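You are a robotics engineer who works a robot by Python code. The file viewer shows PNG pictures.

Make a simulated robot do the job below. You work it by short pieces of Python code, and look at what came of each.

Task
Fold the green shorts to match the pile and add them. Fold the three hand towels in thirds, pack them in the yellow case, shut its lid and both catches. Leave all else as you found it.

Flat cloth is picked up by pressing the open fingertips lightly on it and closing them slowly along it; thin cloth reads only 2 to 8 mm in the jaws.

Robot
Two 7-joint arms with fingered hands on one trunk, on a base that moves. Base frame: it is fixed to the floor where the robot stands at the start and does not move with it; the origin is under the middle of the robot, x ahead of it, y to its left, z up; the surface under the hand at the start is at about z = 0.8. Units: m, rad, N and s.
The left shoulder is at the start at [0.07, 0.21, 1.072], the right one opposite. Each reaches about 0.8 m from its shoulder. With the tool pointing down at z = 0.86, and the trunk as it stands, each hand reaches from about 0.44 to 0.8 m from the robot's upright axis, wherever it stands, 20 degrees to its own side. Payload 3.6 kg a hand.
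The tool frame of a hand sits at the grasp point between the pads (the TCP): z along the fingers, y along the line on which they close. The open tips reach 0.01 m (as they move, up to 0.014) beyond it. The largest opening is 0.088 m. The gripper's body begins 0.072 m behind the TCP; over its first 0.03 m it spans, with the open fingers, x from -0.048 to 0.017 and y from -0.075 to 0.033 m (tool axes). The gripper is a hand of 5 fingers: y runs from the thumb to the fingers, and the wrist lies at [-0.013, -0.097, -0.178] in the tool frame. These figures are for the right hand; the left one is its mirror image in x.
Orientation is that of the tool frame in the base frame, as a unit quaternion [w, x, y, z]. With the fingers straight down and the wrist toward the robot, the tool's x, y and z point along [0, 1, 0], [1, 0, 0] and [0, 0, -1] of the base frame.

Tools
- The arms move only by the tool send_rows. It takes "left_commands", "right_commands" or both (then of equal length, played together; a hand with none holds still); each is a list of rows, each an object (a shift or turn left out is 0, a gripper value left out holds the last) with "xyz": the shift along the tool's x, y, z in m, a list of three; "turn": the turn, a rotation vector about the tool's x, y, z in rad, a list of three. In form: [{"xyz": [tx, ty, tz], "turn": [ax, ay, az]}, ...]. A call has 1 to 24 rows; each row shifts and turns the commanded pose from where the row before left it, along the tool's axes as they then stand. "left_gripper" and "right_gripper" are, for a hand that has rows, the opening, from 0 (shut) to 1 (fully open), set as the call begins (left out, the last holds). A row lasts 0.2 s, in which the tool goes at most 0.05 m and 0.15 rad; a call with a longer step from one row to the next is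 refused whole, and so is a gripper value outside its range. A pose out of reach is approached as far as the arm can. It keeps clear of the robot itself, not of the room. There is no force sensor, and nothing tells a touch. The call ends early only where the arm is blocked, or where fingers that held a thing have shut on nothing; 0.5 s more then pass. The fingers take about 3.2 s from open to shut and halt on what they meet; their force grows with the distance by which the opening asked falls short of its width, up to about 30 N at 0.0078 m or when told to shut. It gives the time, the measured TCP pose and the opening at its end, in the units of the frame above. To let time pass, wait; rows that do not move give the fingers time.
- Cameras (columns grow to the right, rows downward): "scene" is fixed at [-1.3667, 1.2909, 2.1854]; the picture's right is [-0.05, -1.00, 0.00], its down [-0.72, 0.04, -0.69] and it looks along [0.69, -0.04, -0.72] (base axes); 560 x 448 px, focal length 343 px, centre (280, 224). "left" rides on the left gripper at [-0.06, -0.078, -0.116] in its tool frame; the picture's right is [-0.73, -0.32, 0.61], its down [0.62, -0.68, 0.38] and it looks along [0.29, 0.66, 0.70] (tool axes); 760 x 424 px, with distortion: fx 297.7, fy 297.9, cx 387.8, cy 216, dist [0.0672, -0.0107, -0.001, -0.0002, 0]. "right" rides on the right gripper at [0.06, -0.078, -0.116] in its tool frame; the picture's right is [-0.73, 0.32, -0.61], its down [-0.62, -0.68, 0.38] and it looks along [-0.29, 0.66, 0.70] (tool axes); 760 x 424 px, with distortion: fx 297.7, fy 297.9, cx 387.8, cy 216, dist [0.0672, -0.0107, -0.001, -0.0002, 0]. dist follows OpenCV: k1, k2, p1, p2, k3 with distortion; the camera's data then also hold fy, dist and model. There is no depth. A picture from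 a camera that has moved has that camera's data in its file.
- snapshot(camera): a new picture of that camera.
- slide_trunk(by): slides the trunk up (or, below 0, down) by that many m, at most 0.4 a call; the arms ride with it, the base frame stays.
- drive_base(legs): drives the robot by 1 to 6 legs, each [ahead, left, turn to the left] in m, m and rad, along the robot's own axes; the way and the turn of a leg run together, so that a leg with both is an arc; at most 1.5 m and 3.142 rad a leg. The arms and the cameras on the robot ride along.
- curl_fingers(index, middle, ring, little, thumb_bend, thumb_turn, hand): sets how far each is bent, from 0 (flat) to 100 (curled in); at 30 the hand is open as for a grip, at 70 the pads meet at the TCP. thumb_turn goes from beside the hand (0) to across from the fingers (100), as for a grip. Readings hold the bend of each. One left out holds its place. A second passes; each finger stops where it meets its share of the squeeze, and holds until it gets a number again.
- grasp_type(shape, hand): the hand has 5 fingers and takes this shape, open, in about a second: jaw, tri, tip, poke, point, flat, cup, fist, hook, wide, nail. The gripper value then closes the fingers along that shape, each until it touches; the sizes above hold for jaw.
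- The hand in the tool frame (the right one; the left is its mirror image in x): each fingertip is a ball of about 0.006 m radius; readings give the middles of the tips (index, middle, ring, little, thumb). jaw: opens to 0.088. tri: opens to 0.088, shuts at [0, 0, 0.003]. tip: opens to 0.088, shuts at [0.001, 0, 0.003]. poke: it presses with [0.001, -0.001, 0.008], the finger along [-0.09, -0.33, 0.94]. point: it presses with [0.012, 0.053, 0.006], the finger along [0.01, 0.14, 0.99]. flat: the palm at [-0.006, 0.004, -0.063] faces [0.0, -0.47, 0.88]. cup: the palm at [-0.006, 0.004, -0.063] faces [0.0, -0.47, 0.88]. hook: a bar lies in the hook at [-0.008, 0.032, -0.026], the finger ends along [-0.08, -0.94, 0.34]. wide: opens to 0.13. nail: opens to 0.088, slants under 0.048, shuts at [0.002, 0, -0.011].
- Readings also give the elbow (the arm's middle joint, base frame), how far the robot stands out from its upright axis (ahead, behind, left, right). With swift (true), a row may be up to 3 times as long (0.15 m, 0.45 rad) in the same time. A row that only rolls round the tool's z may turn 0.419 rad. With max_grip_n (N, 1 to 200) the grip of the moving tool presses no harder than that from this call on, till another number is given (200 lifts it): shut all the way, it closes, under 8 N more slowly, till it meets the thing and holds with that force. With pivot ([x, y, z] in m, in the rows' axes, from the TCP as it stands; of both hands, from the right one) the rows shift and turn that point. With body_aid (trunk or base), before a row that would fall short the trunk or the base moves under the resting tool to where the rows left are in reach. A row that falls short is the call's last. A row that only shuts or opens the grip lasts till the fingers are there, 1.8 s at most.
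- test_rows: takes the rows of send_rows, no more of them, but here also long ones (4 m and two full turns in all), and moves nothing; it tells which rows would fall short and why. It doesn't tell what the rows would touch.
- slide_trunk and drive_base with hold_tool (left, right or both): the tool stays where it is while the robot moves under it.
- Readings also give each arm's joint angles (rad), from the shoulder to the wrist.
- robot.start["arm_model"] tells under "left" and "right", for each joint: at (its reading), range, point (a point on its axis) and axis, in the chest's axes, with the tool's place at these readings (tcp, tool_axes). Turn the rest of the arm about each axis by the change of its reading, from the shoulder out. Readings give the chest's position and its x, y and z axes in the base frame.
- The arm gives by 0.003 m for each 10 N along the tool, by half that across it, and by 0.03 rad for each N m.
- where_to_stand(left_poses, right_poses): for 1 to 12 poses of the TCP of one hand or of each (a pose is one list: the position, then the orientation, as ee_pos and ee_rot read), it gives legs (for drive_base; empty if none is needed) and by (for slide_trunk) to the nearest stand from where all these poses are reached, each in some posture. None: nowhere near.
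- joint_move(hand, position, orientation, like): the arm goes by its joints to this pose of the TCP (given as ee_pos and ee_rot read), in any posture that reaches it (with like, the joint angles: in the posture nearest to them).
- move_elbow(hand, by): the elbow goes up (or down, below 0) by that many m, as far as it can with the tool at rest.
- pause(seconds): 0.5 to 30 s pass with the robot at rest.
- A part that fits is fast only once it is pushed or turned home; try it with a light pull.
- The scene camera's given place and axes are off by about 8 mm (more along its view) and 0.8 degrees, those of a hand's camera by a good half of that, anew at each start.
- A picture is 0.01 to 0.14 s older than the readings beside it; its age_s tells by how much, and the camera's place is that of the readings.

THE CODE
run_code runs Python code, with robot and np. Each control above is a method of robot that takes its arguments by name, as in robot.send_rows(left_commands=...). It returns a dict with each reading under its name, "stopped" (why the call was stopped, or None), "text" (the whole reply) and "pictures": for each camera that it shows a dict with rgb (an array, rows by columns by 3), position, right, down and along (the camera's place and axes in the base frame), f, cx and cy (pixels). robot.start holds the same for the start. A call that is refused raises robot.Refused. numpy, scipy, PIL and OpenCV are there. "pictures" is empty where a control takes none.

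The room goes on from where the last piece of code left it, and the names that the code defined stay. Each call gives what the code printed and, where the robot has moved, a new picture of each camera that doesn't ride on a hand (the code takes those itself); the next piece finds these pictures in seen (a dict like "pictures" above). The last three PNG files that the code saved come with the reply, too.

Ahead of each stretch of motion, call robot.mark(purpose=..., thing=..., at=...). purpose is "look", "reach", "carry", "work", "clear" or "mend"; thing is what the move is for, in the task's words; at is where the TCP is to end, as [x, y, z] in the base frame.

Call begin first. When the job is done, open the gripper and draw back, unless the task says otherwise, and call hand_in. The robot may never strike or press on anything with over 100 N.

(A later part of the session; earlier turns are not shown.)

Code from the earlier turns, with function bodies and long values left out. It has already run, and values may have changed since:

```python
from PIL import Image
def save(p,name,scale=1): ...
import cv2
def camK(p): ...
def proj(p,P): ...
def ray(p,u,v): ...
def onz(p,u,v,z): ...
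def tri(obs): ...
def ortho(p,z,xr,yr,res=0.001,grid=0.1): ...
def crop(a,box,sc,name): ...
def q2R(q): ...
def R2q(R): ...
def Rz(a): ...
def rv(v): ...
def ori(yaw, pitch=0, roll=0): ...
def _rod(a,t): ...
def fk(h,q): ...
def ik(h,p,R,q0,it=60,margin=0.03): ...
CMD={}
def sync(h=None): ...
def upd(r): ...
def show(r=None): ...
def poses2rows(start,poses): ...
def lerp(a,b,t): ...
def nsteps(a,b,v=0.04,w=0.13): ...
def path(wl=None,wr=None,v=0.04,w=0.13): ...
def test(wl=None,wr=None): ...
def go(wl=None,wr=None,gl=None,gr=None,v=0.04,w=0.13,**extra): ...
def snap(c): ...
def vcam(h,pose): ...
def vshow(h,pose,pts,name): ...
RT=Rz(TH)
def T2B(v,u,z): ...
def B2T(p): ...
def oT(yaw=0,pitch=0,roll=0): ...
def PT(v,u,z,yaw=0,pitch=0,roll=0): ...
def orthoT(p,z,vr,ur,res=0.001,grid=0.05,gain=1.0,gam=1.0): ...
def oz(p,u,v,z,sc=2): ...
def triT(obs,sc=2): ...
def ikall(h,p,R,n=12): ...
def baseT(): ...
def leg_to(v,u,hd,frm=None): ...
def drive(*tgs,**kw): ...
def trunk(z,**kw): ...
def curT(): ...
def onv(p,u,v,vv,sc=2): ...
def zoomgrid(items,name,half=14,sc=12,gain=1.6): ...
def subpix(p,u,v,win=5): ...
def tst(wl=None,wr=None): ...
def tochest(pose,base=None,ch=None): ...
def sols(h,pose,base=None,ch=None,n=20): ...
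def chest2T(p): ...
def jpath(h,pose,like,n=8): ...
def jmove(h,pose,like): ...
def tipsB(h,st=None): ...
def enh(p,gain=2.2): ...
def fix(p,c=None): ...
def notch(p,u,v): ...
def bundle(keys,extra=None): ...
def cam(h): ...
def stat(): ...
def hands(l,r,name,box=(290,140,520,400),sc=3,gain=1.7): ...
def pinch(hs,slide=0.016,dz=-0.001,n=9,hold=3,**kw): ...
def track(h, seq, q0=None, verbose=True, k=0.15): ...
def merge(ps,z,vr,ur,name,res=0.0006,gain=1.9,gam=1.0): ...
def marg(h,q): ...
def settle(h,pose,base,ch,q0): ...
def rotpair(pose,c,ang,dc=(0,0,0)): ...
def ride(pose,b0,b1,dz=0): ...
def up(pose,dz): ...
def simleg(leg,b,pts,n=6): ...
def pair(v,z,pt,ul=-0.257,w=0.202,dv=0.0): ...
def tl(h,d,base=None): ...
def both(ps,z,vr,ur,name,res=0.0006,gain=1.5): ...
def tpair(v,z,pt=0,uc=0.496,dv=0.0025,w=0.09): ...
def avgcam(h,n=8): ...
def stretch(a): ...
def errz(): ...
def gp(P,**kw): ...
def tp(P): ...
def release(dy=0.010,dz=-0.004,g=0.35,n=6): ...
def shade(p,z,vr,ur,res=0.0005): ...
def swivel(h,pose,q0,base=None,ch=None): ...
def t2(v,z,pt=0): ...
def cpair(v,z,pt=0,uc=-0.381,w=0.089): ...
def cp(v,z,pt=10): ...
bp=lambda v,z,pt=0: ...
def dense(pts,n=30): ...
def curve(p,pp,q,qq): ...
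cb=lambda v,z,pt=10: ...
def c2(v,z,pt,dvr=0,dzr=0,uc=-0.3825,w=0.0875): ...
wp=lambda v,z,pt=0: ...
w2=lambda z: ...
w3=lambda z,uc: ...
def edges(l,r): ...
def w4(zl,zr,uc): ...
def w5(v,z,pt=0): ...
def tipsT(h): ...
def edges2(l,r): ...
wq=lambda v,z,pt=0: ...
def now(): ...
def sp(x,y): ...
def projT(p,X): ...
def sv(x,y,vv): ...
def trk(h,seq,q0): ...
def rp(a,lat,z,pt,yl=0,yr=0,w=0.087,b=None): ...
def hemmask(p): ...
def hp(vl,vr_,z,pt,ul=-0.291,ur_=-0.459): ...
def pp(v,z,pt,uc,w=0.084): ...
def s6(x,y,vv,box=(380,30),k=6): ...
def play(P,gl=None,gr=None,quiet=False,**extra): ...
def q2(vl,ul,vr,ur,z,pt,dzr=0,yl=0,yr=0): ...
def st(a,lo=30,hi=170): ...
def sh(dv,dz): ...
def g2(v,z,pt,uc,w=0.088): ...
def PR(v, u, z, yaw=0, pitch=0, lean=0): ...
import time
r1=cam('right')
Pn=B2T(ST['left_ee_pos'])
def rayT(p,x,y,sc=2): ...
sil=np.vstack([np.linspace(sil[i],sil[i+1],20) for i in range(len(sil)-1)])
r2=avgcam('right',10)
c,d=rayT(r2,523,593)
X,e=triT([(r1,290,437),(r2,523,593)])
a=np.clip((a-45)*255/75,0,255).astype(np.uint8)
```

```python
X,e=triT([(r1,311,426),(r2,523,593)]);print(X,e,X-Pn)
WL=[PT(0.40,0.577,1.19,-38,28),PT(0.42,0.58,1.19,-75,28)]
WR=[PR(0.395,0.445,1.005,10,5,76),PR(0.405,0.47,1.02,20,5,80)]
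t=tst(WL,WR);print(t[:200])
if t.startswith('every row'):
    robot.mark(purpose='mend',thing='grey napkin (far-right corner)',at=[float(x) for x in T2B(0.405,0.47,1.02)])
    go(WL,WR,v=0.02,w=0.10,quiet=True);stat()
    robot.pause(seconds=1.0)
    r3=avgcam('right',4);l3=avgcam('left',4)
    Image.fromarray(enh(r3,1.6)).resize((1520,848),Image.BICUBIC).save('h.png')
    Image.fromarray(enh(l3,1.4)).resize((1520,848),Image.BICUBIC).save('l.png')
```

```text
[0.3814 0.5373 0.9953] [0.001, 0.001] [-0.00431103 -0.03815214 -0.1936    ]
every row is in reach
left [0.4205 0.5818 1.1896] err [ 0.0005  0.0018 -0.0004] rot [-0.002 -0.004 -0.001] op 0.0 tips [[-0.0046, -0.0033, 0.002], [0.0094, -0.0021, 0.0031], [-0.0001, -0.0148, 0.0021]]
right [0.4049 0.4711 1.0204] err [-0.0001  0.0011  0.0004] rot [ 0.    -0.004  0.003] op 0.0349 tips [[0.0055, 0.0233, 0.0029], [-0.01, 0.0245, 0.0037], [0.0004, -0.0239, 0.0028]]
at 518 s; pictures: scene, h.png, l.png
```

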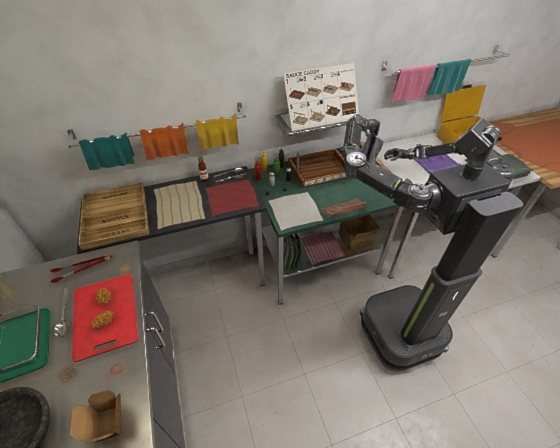

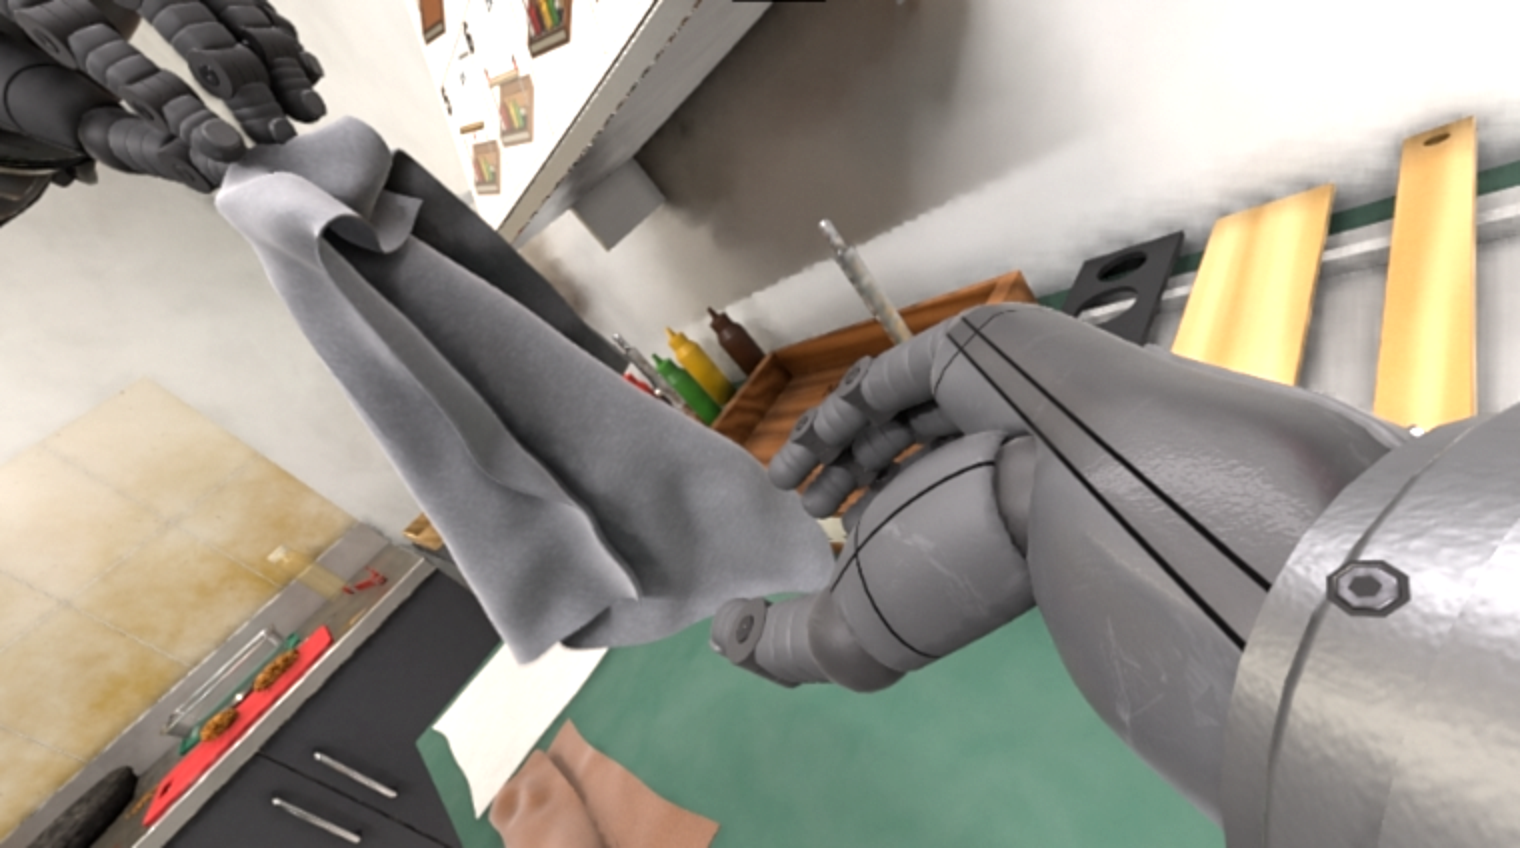

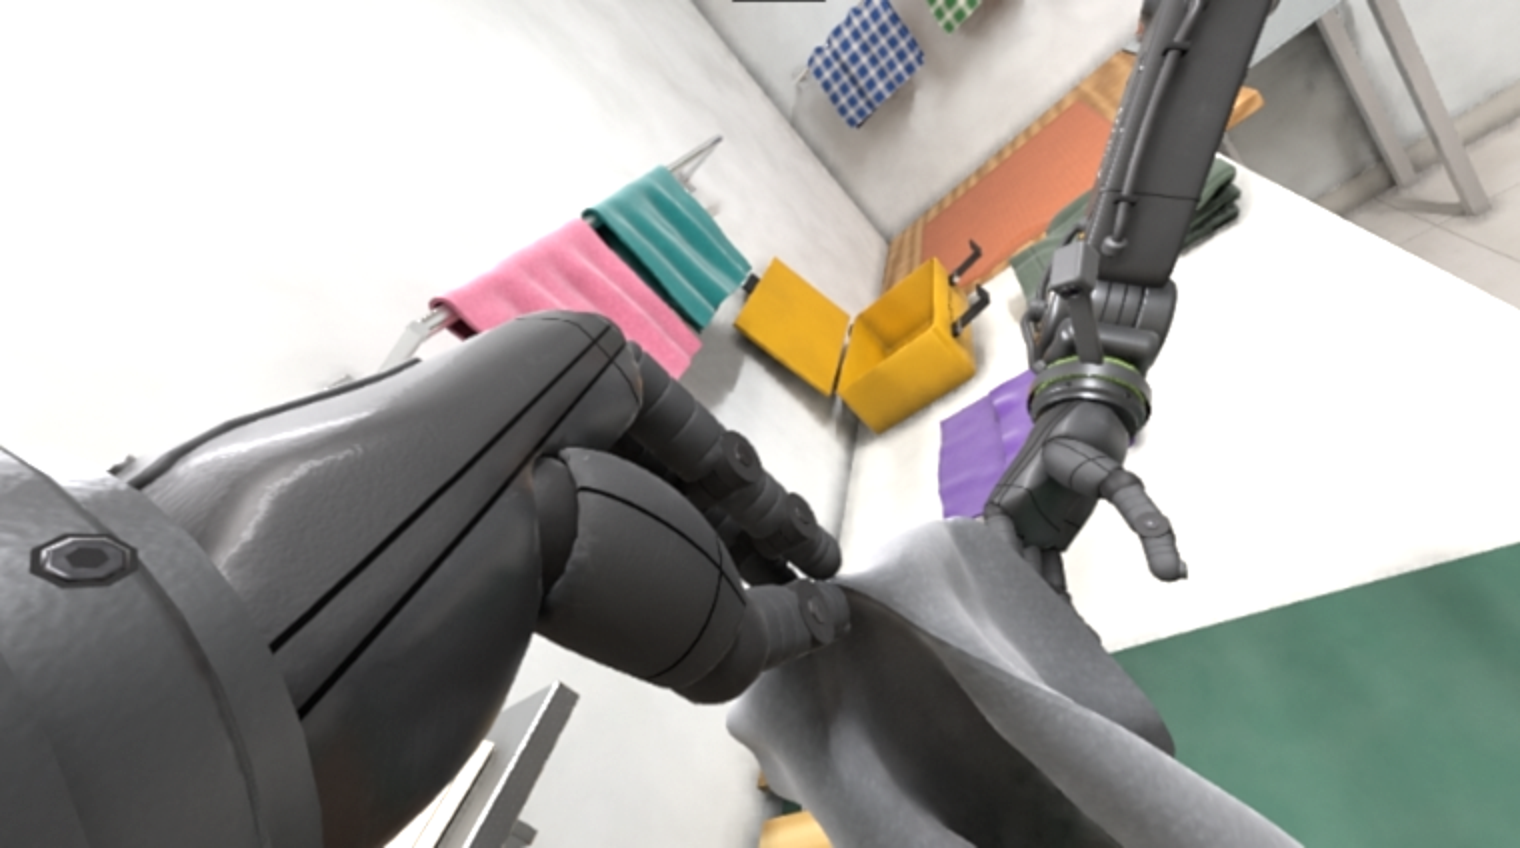

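```python
print(np.round(projT(r3,(0.3825,0.576,0.996))*2),np.round(projT(r3,(0.3885,0.565,1.03))*2))
c,d=rayT(r3,637,597);X=c+d*((np.array([0.3825,0.576,0.996])-c)@d);print('corner',np.round(X,4))
c,d=rayT(r3,575,505);X=c+d*((np.array([0.3885,0.565,1.03])-c)@d);print('edge',np.round(X,4))
WR=[PR(0.403,0.535,1.024,28,4,82)]
t=tst(None,WR+[PR(0.380,0.578,1.024,28,4,82)]);print(t[:200])
if t.startswith('every row'):
    go(None,WR,v=0.018,quiet=True);stat()
    r4=avgcam('right',4)
    a=enh(r4,1.7).copy()
    im=np.array(Image.fromarray(a).resize((1520,848),Image.BICUBIC))
    for X in[(0.3825,0.576,0.996),(0.3885,0.565,1.03)]:
        q=projT(r4,X)*2;cv2.circle(im,(int(q[0]),int(q[1])),4,(255,0,0),-1)
    Image.fromarray(im).save('h.png')
```

```text
[623. 613.] [580. 549.]
corner [0.39   0.5747 0.996 ]
edge [0.3991 0.5658 1.0415]
every row is in reach
left [0.4205 0.582  1.1896] err [ 0.0005  0.002  -0.0004] rot [-0.002 -0.004 -0.001] op 0.0 tips [[-0.0046, -0.0033, 0.002], [0.0094, -0.0021, 0.0031], [-0.0001, -0.0148, 0.0021]]
right [0.4029 0.5364 1.0243] err [-0.0001  0.0014  0.0003] rot [ 0.003 -0.005  0.001] op 0.0349 tips [[0.0055, 0.0233, 0.0029], [-0.01, 0.0245, 0.0037], [0.0004, -0.0239, 0.0028]]
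at 519 s; pictures: scene, h.png
```

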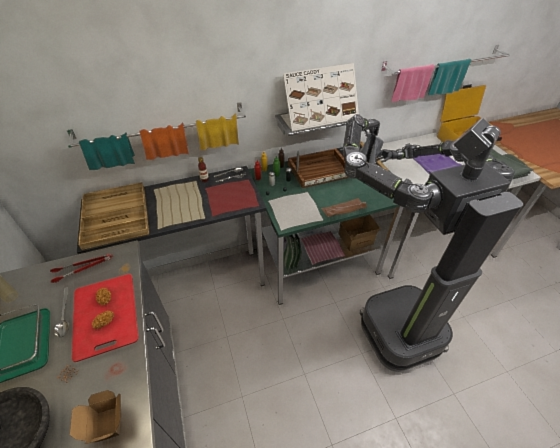

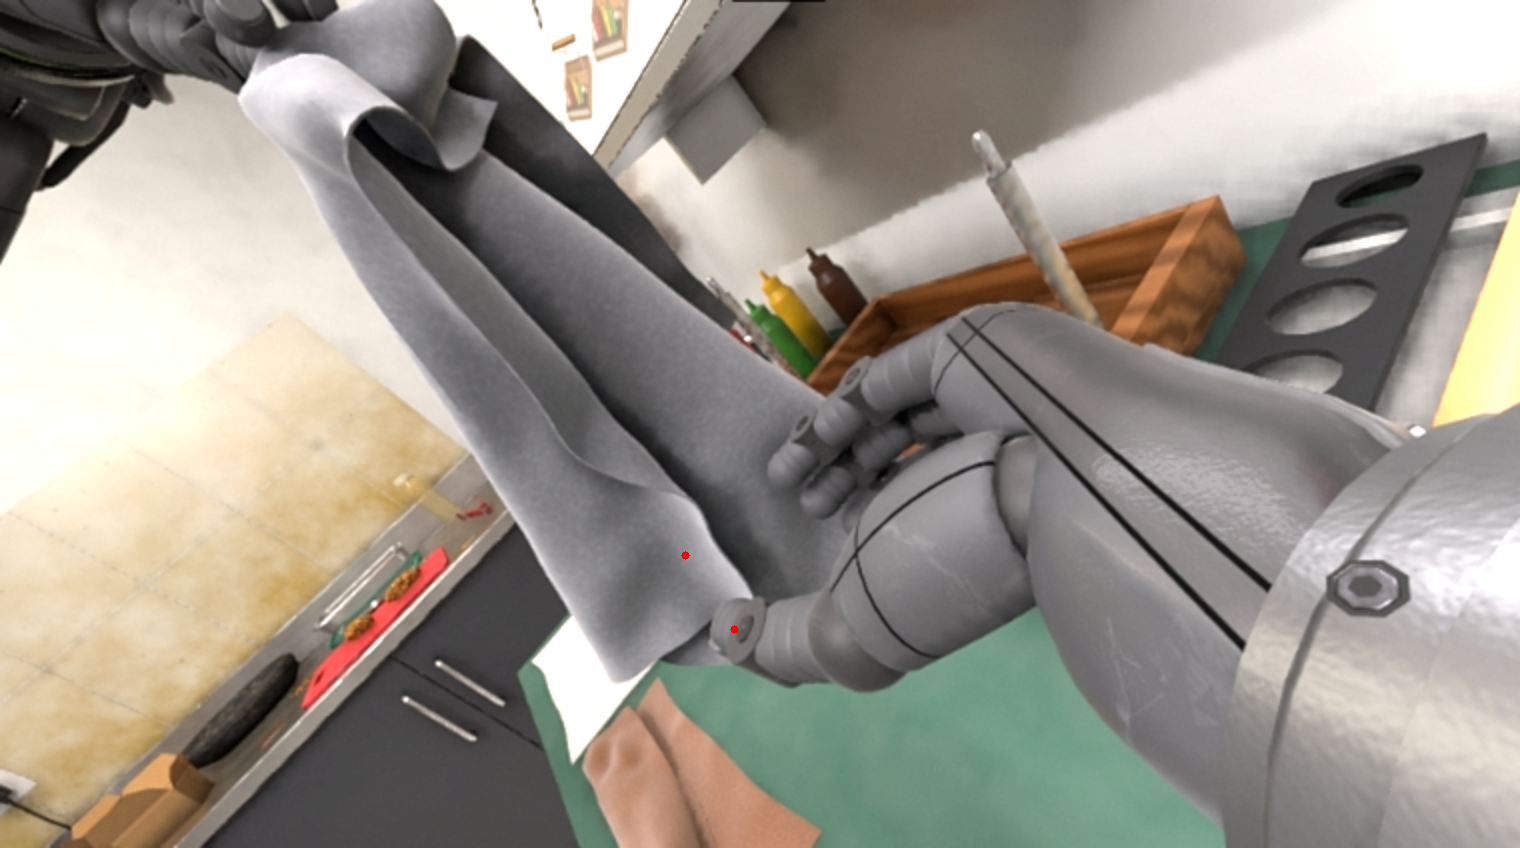

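```python
X1,e=triT([(r3,577,505),(r4,692,498)]);print(X1,e)
X2,e=triT([(r3,637,597),(r4,757,603)]);print(X2,e)
X3,e=triT([(r3,525,661),(r4,622,680)]);print(X3,e)
X4,e=triT([(r3,483,470),(r4,572,452)]);print(X4,e)
R=RT.T@CMD['right'][1];p=B2T(CMD['right'][0])
for X in(X1,X2,X3,X4):print(np.round(R.T@(X-p),4))
```

```text
[0.3995 0.5602 1.0421] [0.0012, 0.0012]
[0.3923 0.5798 0.993 ] [0.0014, 0.0014]
[0.3509 0.5867 1.0114] [0.0002, 0.0002]
[0.391  0.5803 1.0705] [0.0, 0.0]
[0.0212 0.0072 0.0217]
[-0.0245  0.0082  0.0491]
[-0.0027 -0.0266  0.0695]
[0.0524 0.0079 0.0394]
at 519 s; pictures: none, as the robot has not moved
```

```python
W=[tl('right',(0.0,0.002,0.03)),tl('right',(0.001,0.0,0.052))]
go(None,W,v=0.012,quiet=True)
r5=cam('right')
pinch(['right'],slide=0,dz=0,n=6,hold=3,max_grip_n=10);stat()
r6=cam('right')
hands(r5,r6,'h.png',box=(230,130,520,400),sc=2,gain=1.7)
```

```text
left [0.4206 0.5821 1.1889] err [ 0.0006  0.0021 -0.0011] rot [-0.002 -0.004 -0.001] op 0.0 tips [[-0.0046, -0.0033, 0.002], [0.0094, -0.0021, 0.0031], [-0.0001, -0.0148, 0.0021]]
right [0.382  0.5834 1.0176] err [-0.      0.0013 -0.0002] rot [ 0.003 -0.005  0.001] op 0.0 tips [[0.0021, 0.0001, 0.0029], [-0.0105, -0.0005, 0.004], [-0.0032, -0.0049, 0.0026]]
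at 526 s; pictures: scene, h.png
```

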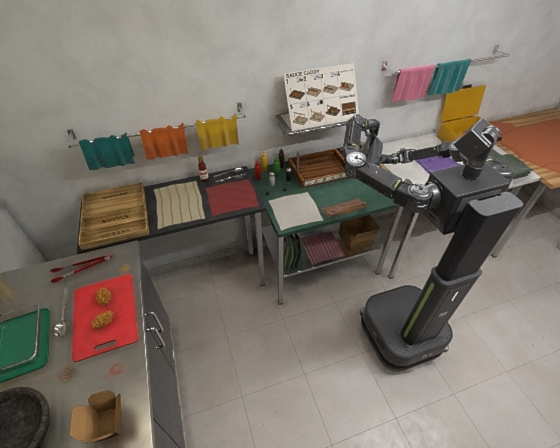

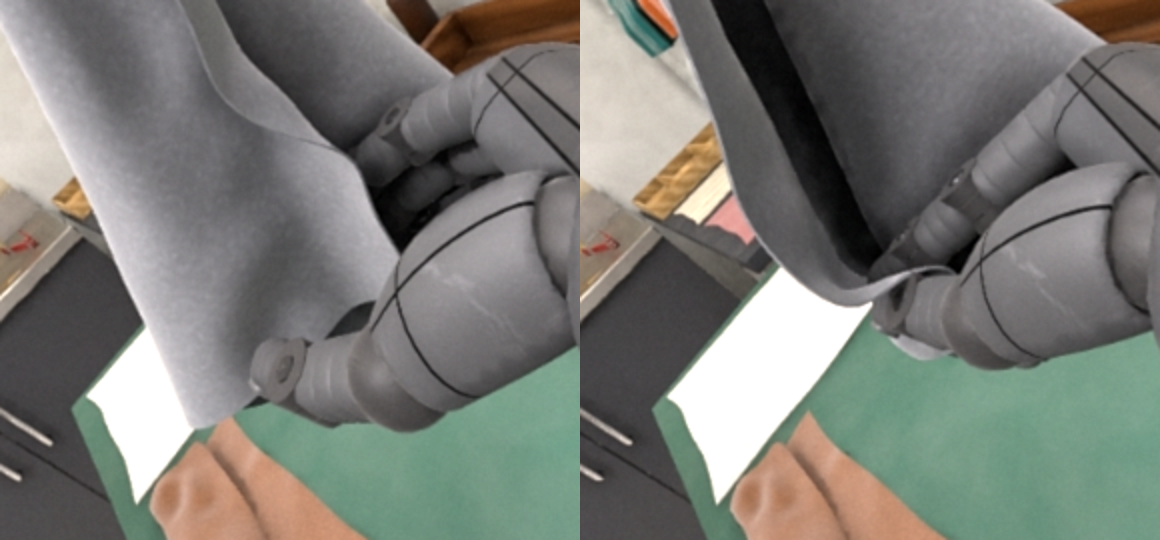

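```python
WL=[PT(0.405,0.59,1.18,-50,27),PT(0.38,0.59,1.155,-22,24),PT(0.36,0.588,1.125,0,22)]
WR=[PR(0.385,0.492,1.04,18,8,60),PR(0.372,0.432,1.082,8,15,30),PR(0.36,0.408,1.125,0,22,0)]
t=tst(WL,WR);print(t[:400])
if t.startswith('every row'):
    robot.mark(purpose='mend',thing='grey napkin (hang it square)',at=[float(x) for x in T2B(0.36,0.498,1.125)])
    go(WL,WR,v=0.025,w=0.12,quiet=True);stat()
    time.sleep(1.0)
    l=avgcam('left',2);r=avgcam('right',2)
    Image.fromarray(np.vstack([enh(l,1.6),enh(r,1.6)])).resize((1140,1272),Image.BICUBIC).save('h.png')
    ss=[snap('scene') for i in range(4)];a=np.mean([x['rgb'].astype(float) for x in ss],0).astype(np.uint8);crop(a,(280,80,460,240),6,'s.png')
```

```text
every row is in reach
left [0.3608 0.5897 1.1245] err [ 0.0008  0.0017 -0.0005] rot [ 0.002  0.003 -0.001] op 0.0 tips [[-0.0046, -0.0033, 0.002], [0.0094, -0.0021, 0.0031], [-0.0001, -0.014, 0.0026]]
right [0.3594 0.4094 1.1255] err [-0.0006  0.0014  0.0005] rot [ 0.001 -0.002 -0.   ] op 0.0 tips [[0.0021, 0.0001, 0.0029], [-0.0105, -0.0005, 0.004], [-0.0032, -0.0049, 0.0026]]
at 531 s; pictures: scene, h.png, s.png
```

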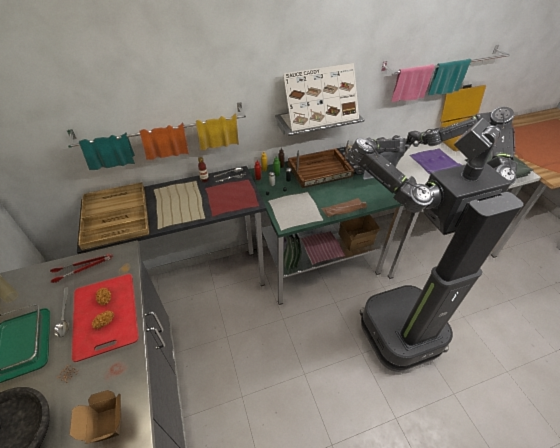

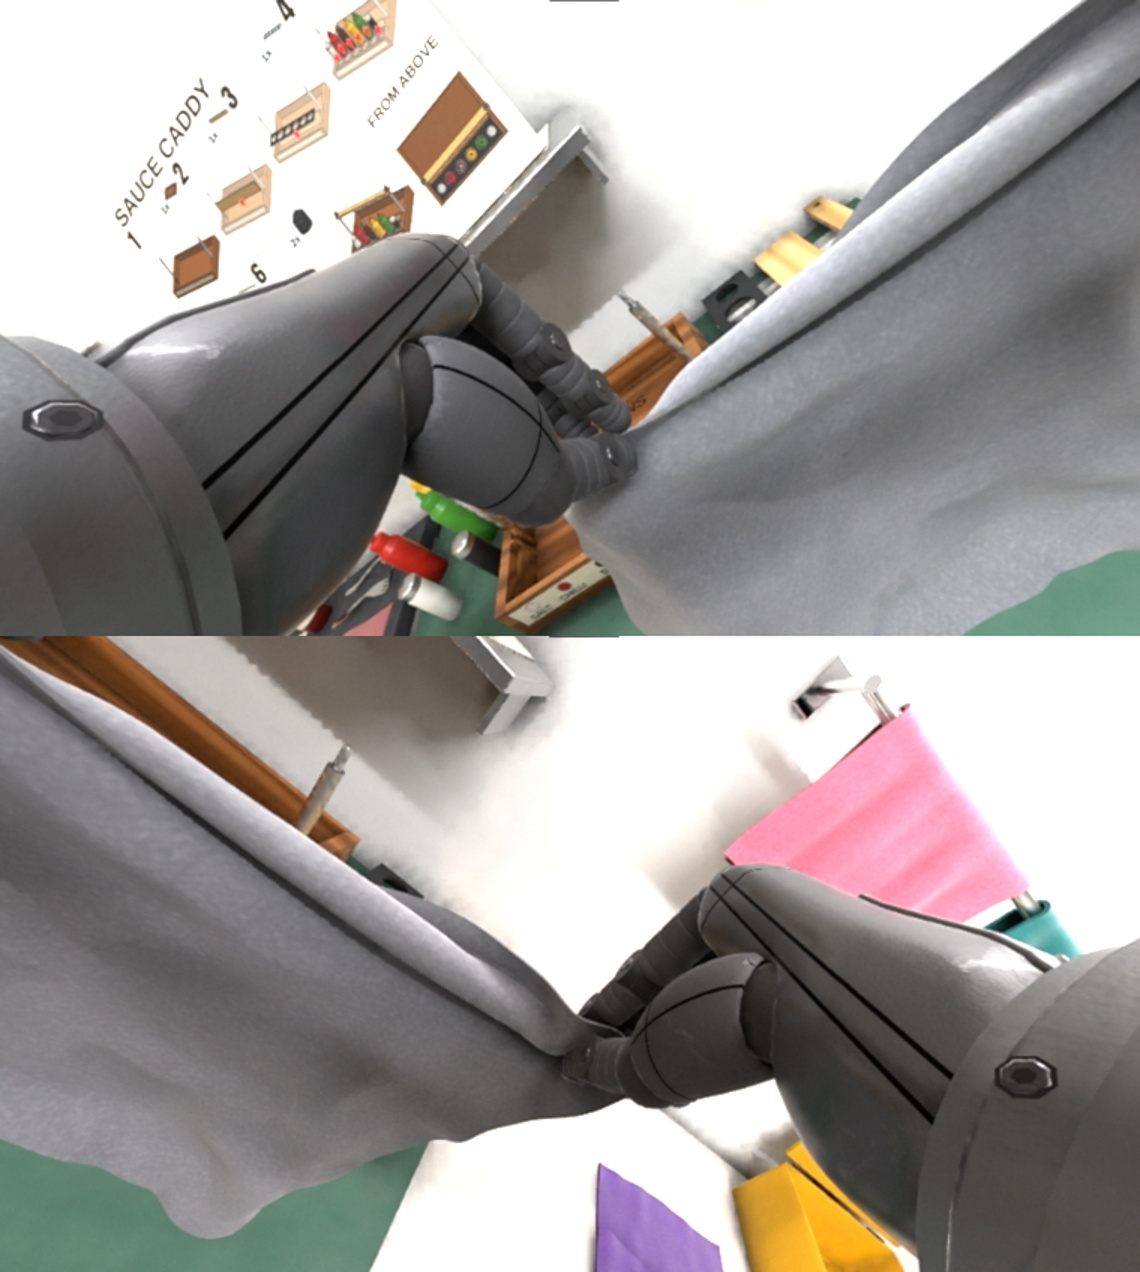

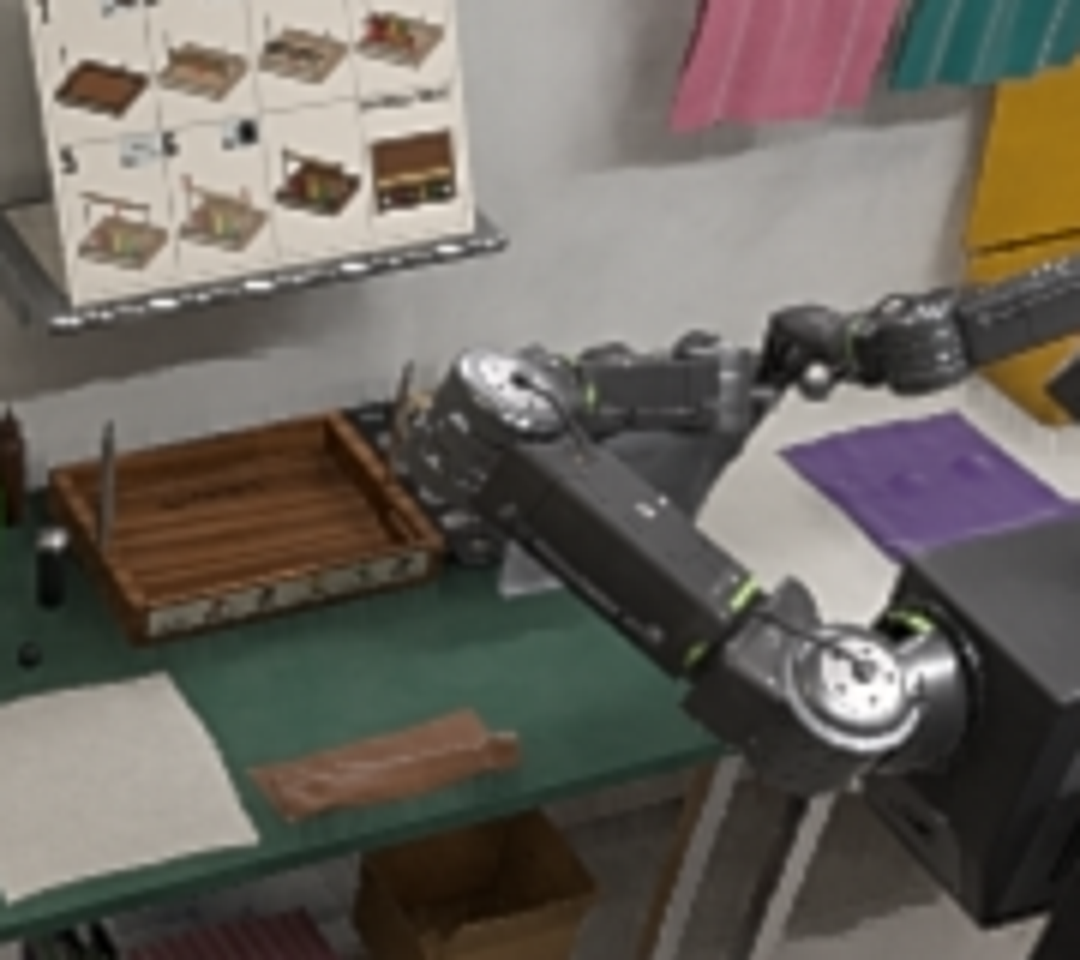

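```python
def g2(v,z,pt,uc,w=0.090,dzr=0): return PT(v,uc+w,z,0,pt),PT(v,uc-w,z+dzr,0,pt)
for v0 in(0.195,0.21,0.225):
    P=[g2(v0,1.075,4,0.497,dzr=0.008),g2(v0,1.03,2,0.497,dzr=0.008),g2(0.33,0.945,0,0.497,dzr=0.006),g2(0.43,0.872,-4,0.497),g2(0.463,0.846,-5,0.497)]
    t=tp(P);print(v0,t[:330])
    if t.startswith('every row'):break
if t.startswith('every row'):
    robot.mark(purpose='mend',thing='grey napkin (lay it flat in its place)',at=[float(x) for x in T2B(0.463,0.497,0.846)])
    gp(P,v=[0.03,0.02,0.025,0.022,0.014]);stat()
    l=avgcam('left',2);r=avgcam('right',2)
    Image.fromarray(np.vstack([enh(l,1.3),enh(r,1.3)])).resize((1140,1272),Image.BICUBIC).save('h.png')
    ss=[snap('scene') for i in range(4)];a=np.mean([x['rgb'].astype(float) for x in ss],0).astype(np.uint8);crop(a,(280,110,460,250),6,'s.png')
```

```text
0.195 every row is in reach
left [0.4637 0.5879 0.8454] err [ 0.0007  0.0009 -0.0006] rot [-0.     0.002 -0.002] op 0.0 tips [[-0.0046, -0.0033, 0.002], [0.0094, -0.0021, 0.0031], [-0.0001, -0.014, 0.0026]]
right [0.4628 0.4073 0.8463] err [-0.0002  0.0003  0.0003] rot [ 0.002 -0.005 -0.002] op 0.0 tips [[0.0014, 0.0004, 0.0036], [-0.0105, 0.0003, 0.0053], [-0.0032, -0.0049, 0.0026]]
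at 539 s; pictures: scene, h.png, s.png
```

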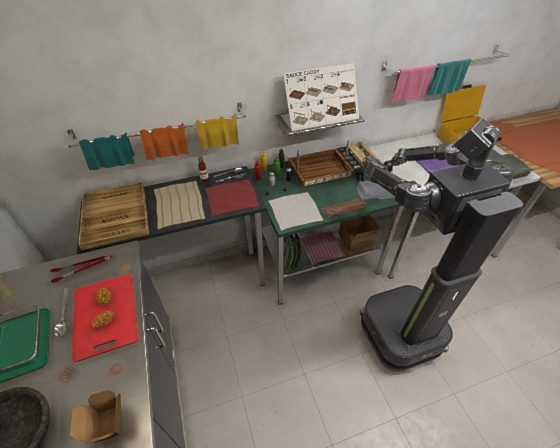

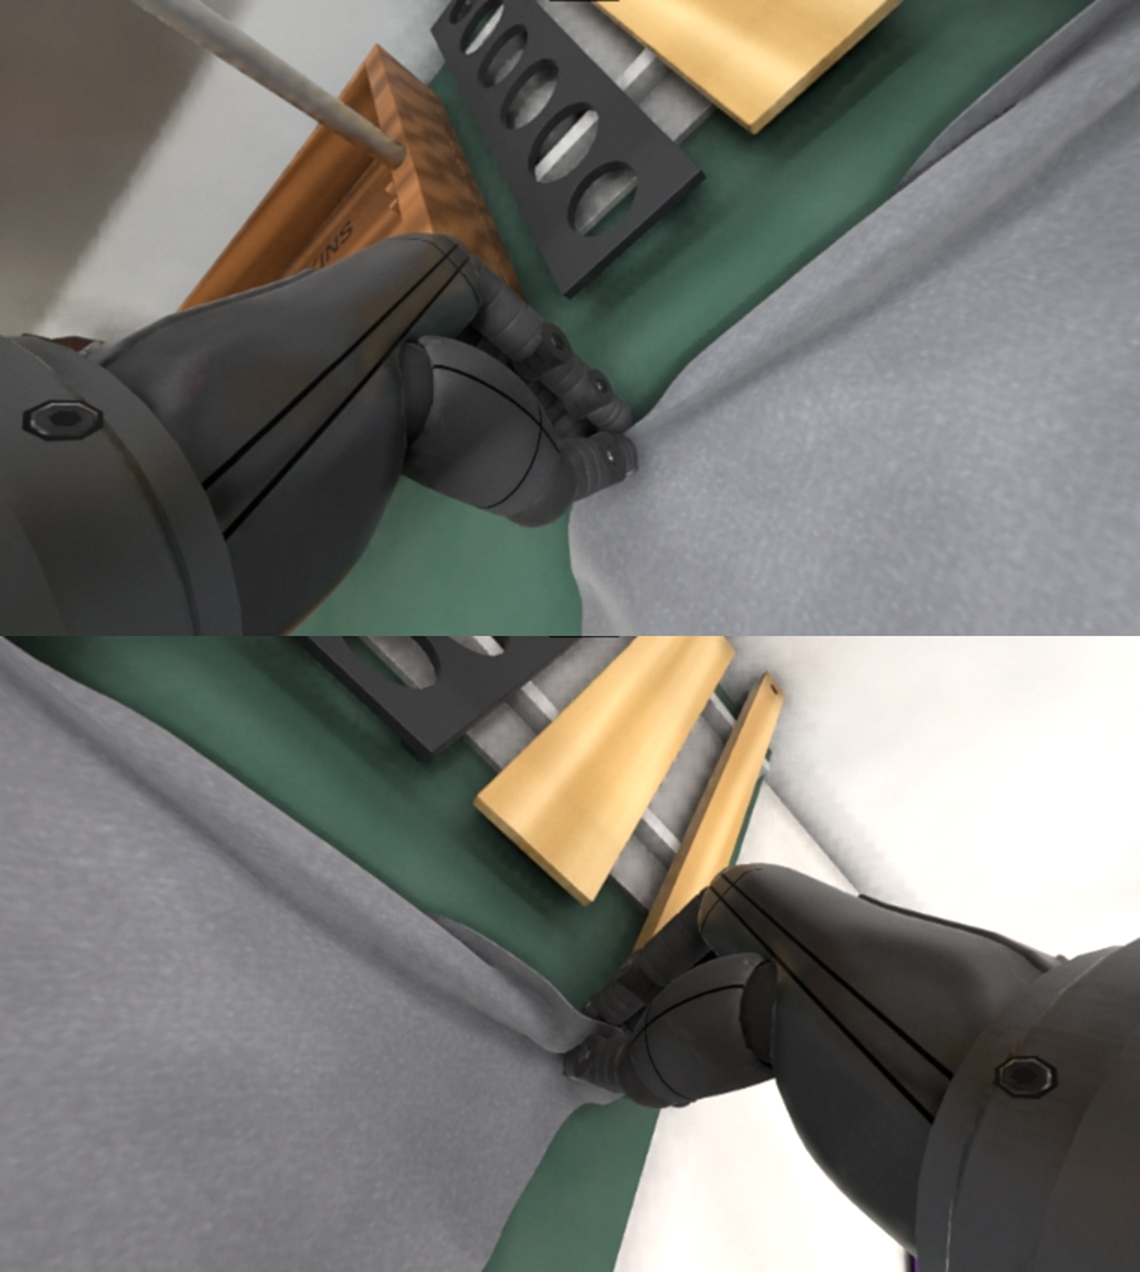

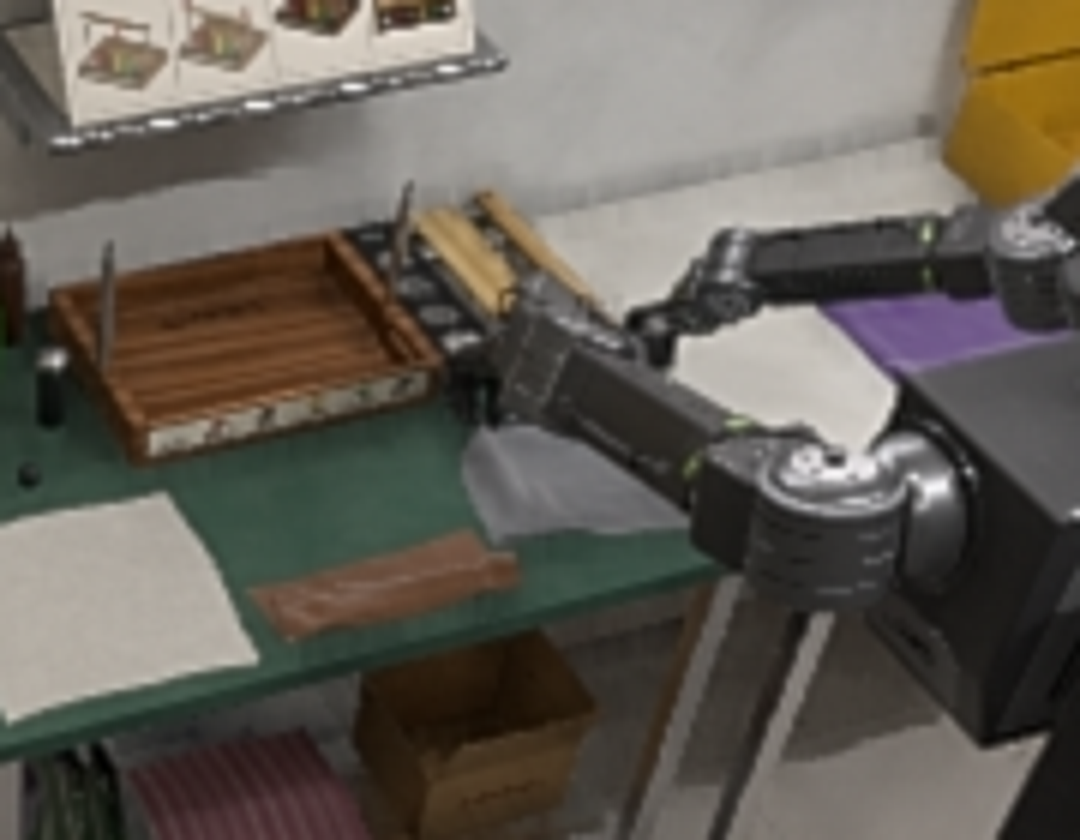

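```python
s=ss[0]
for nm,px in[('white nr',(255,662)),('white fr',(163,493)),('grey nl',(500,542)),('grey near',(580,530)),('grey near2',(680,528)),('grey l',(462,470)),('tab edge',(600,608))]:
    print(nm,oz(s,280+px[0]/6,110+px[1]/6,0.822,sc=1))
both([l,r],0.825,(0.25,0.55),(0.33,0.68),'o.png',res=0.0006,gain=1.3)
```

```text
white nr [0.2101 0.9663 0.822 ]
white fr [0.457  0.9599 0.822 ]
grey nl [0.2851 0.6739 0.822 ]
grey near [0.2758 0.5909 0.822 ]
grey near2 [0.2472 0.496  0.822 ]
grey l [0.3939 0.6592 0.822 ]
tab edge [0.1724 0.6279 0.822 ]
at 539 s; pictures: o.png
```

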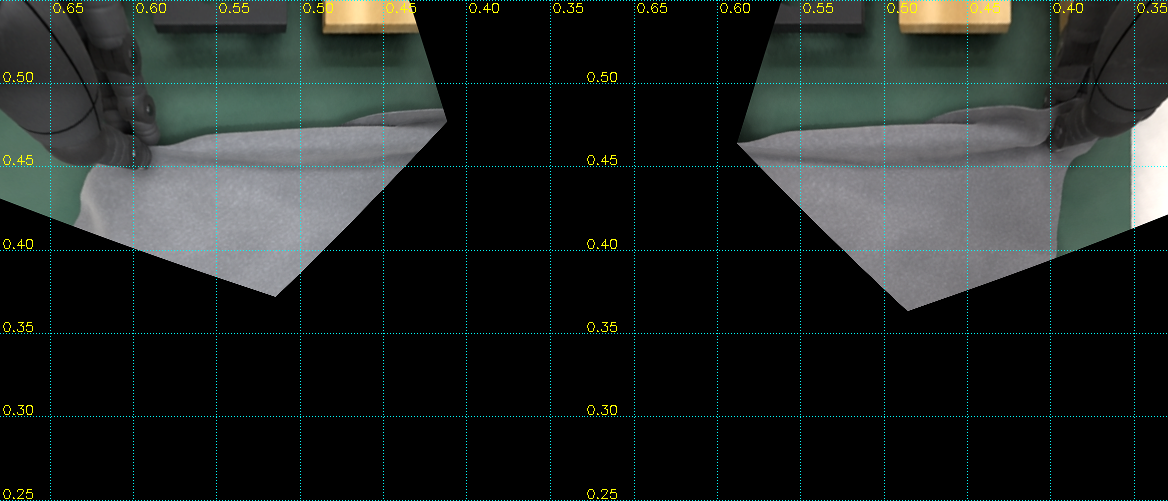

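```python
WL=[PT(0.472,0.587,0.885,0,12),PT(0.468,0.587,0.866,0,16),PT(0.452,0.587,0.850,0,16),PT(0.428,0.587,0.841,0,12)]
WR=[PT(0.463,0.408,0.862,0,0),PT(0.463,0.408,0.852,0,0),PT(0.460,0.408,0.845,0,0),PT(0.454,0.408,0.841,0,0)]
t=tst(WL,WR);print(t[:300])
if t.startswith('every row'):
    robot.mark(purpose='mend',thing='grey napkin (lay its far edge out)',at=[float(x) for x in T2B(0.44,0.497,0.841)])
    go(WL,WR,v=[0.014,0.01,0.009,0.009],w=0.09,quiet=True)
    robot.mark(purpose='clear',thing='grey napkin',at=[float(x) for x in T2B(0.33,0.53,1.0)])
    go([PT(0.420,0.587,0.844,0,12)],[PT(0.449,0.408,0.844,0,0)],gl=0.35,gr=0.28,v=0.0016,quiet=True)
    go([PT(0.415,0.589,0.89,0,8),PT(0.32,0.61,1.01,0,-8)],[PT(0.44,0.408,0.89,0,0),PT(0.32,0.43,1.01,0,-8)],v=[0.016,0.035],quiet=True);stat()
    l=avgcam('left',3);r=avgcam('right',3)
    both([l,r],0.823,(0.18,0.54),(0.33,0.75),'o.png',res=0.0006,gain=1.3)
    Image.fromarray(np.vstack([enh(l,1.3),enh(r,1.3)])).resize((1140,1272),Image.BICUBIC).save('h.png')
```

```text
every row is in reach
left [0.3209 0.6105 1.0093] err [ 0.0009  0.0005 -0.0007] rot [ 0.002  0.    -0.004] op 0.031 tips [[-0.0051, 0.0207, 0.0043], [0.0088, 0.0207, 0.002], [-0.0002, -0.0213, 0.0025]]
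right [0.3201 0.4298 1.0103] err [ 0.0001 -0.0002  0.0003] rot [-0.002 -0.004  0.001] op 0.0266 tips [[0.0051, 0.0182, 0.0034], [-0.0092, 0.019, 0.0034], [0.0001, -0.0203, 0.0019]]
at 547 s; pictures: scene, o.png, h.png
```

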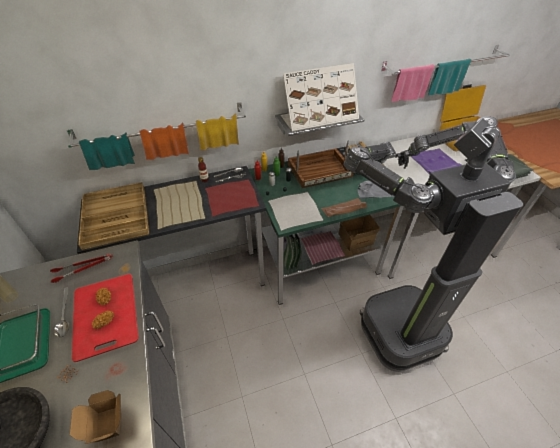

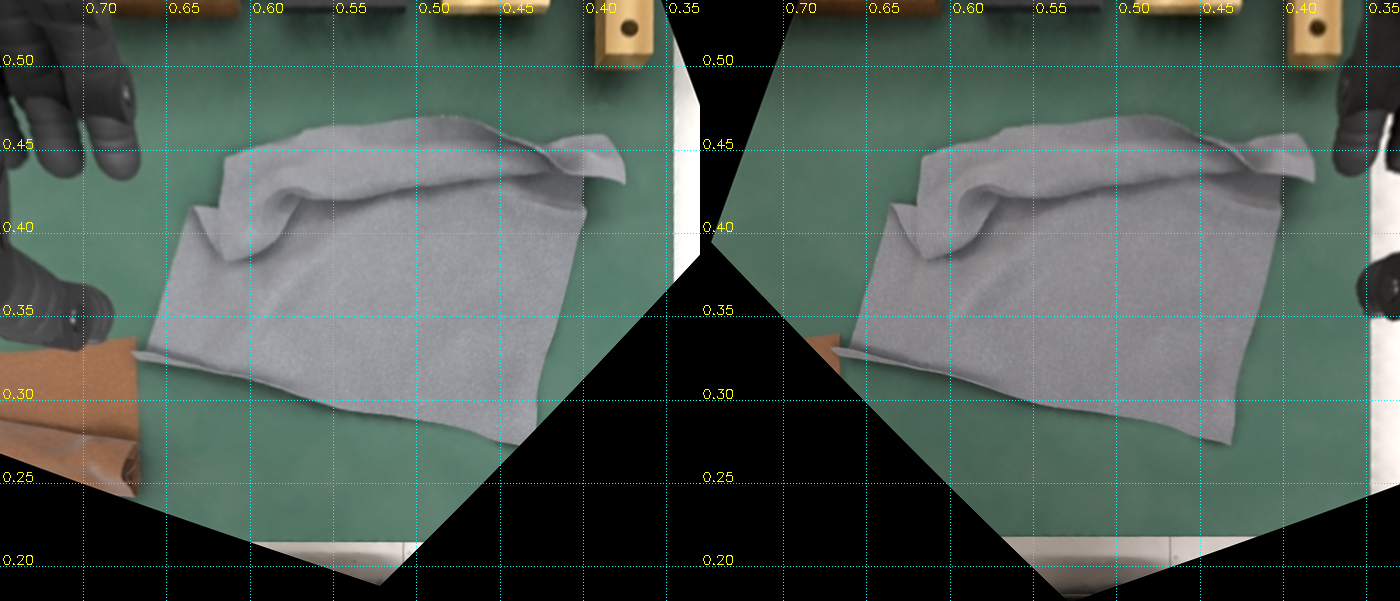

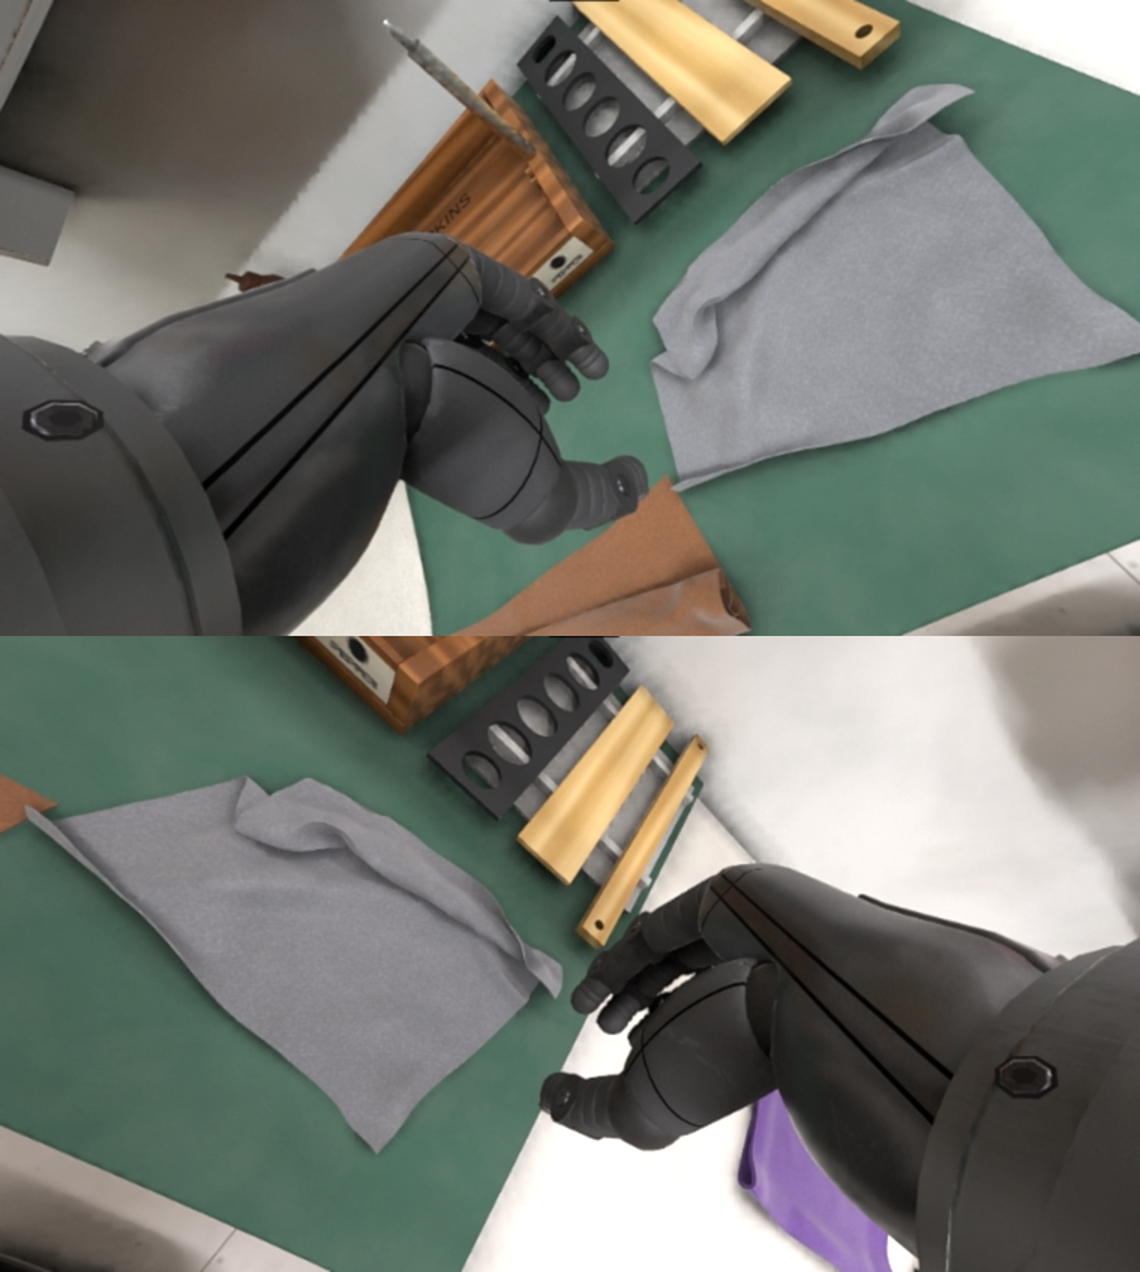

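```python
WR=[PT(0.43,0.47,0.93,35,0),PT(0.457,0.505,0.86,60,0),PT(0.457,0.505,0.838,60,0),PT(0.457,0.505,0.8285,60,0)]
WL=[PT(0.325,0.61,0.95,-8,0),PT(0.347,0.597,0.87,-15,2),PT(0.347,0.597,0.84,-15,2),PT(0.347,0.597,0.8292,-15,2)]
DL=[PT(0.275,0.560,0.8292,-5,2)]
t=tst(WL+DL,WR+WR[-1:]);print(t[:400])
if t.startswith('every row'):
    robot.mark(purpose='mend',thing='grey napkin (smooth the pleat out)',at=[float(x) for x in T2B(0.275,0.56,0.829)])
    go(WL,WR,gl=0.3,gr=0.05,v=[0.03,0.025,0.012,0.005],quiet=True);stat()
    l=avgcam('left',2);r=avgcam('right',2)
    Image.fromarray(np.vstack([enh(l,1.3),enh(r,1.3)])).resize((1140,1272),Image.BICUBIC).save('h.png')
```

```text
right hand would fall short: row 2, 3, 4, 5 (row 2: the arm is stretched; short by 0.009 m and 0.052 rad; the last pose is in reach with the trunk moved by -0.1 m; with body_aid the robot looks for a place from which the rows are in reach)
at 547 s; pictures: scene
```

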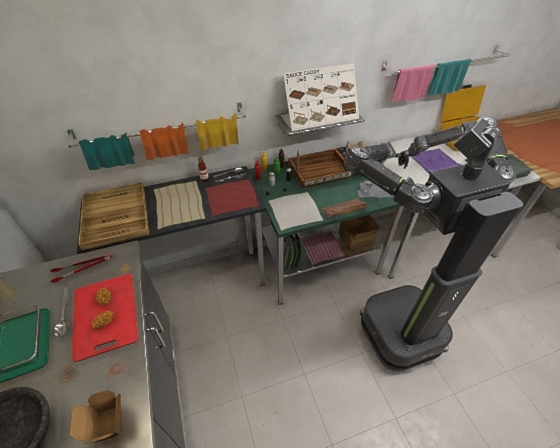

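```python
robot.mark(purpose='mend',thing='grey napkin (smooth the pleat out)',at=[float(x) for x in T2B(0.347,0.597,0.829)])
drive((-0.172,0.66,0));curT()
WR=[PT(0.43,0.50,0.93,35,3),PT(0.457,0.505,0.86,55,4),PT(0.457,0.505,0.838,55,4),PT(0.457,0.505,0.8285,55,4)]
WL=[PT(0.34,0.66,0.95,-8,0),PT(0.347,0.60,0.87,-15,2),PT(0.347,0.597,0.84,-15,2),PT(0.347,0.597,0.8292,-15,2)]
DL=[PT(0.275,0.560,0.8292,-5,2)]
t=tst(WL+DL,WR+WR[-1:]);print(t[:400])
if t.startswith('every row'):
    go(WL,WR,gl=0.3,gr=0.05,v=[0.03,0.025,0.012,0.005],quiet=True);stat()
    l=avgcam('left',2);r=avgcam('right',2)
    Image.fromarray(np.vstack([enh(l,1.3),enh(r,1.3)])).resize((1140,1272),Image.BICUBIC).save('h.png')
```

```text
legs [[0.044 0.141 0.001]] now [-0.1752  0.6607 -0.2593] None
left [0.3641 0.751  1.01  ] open 0.031
right [0.3636 0.5699 1.0107] open 0.0266
every row is in reach
left [0.3468 0.5967 0.8308] err [-0.0002 -0.0003  0.0016] rot [-0.     0.004  0.   ] op 0.0275 tips [[-0.0051, 0.0189, 0.0032], [0.0088, 0.0188, 0.0027], [-0.0002, -0.0199, 0.0017]]
right [0.4575 0.5048 0.8315] err [ 0.0005 -0.0002  0.003 ] rot [-0.003  0.004 -0.002] op 0.0038 tips [[0.0049, 0.0075, 0.0033], [-0.0091, 0.0074, 0.0044], [0.0004, -0.0087, 0.0028]]
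at 553 s; pictures: scene, h.png
```

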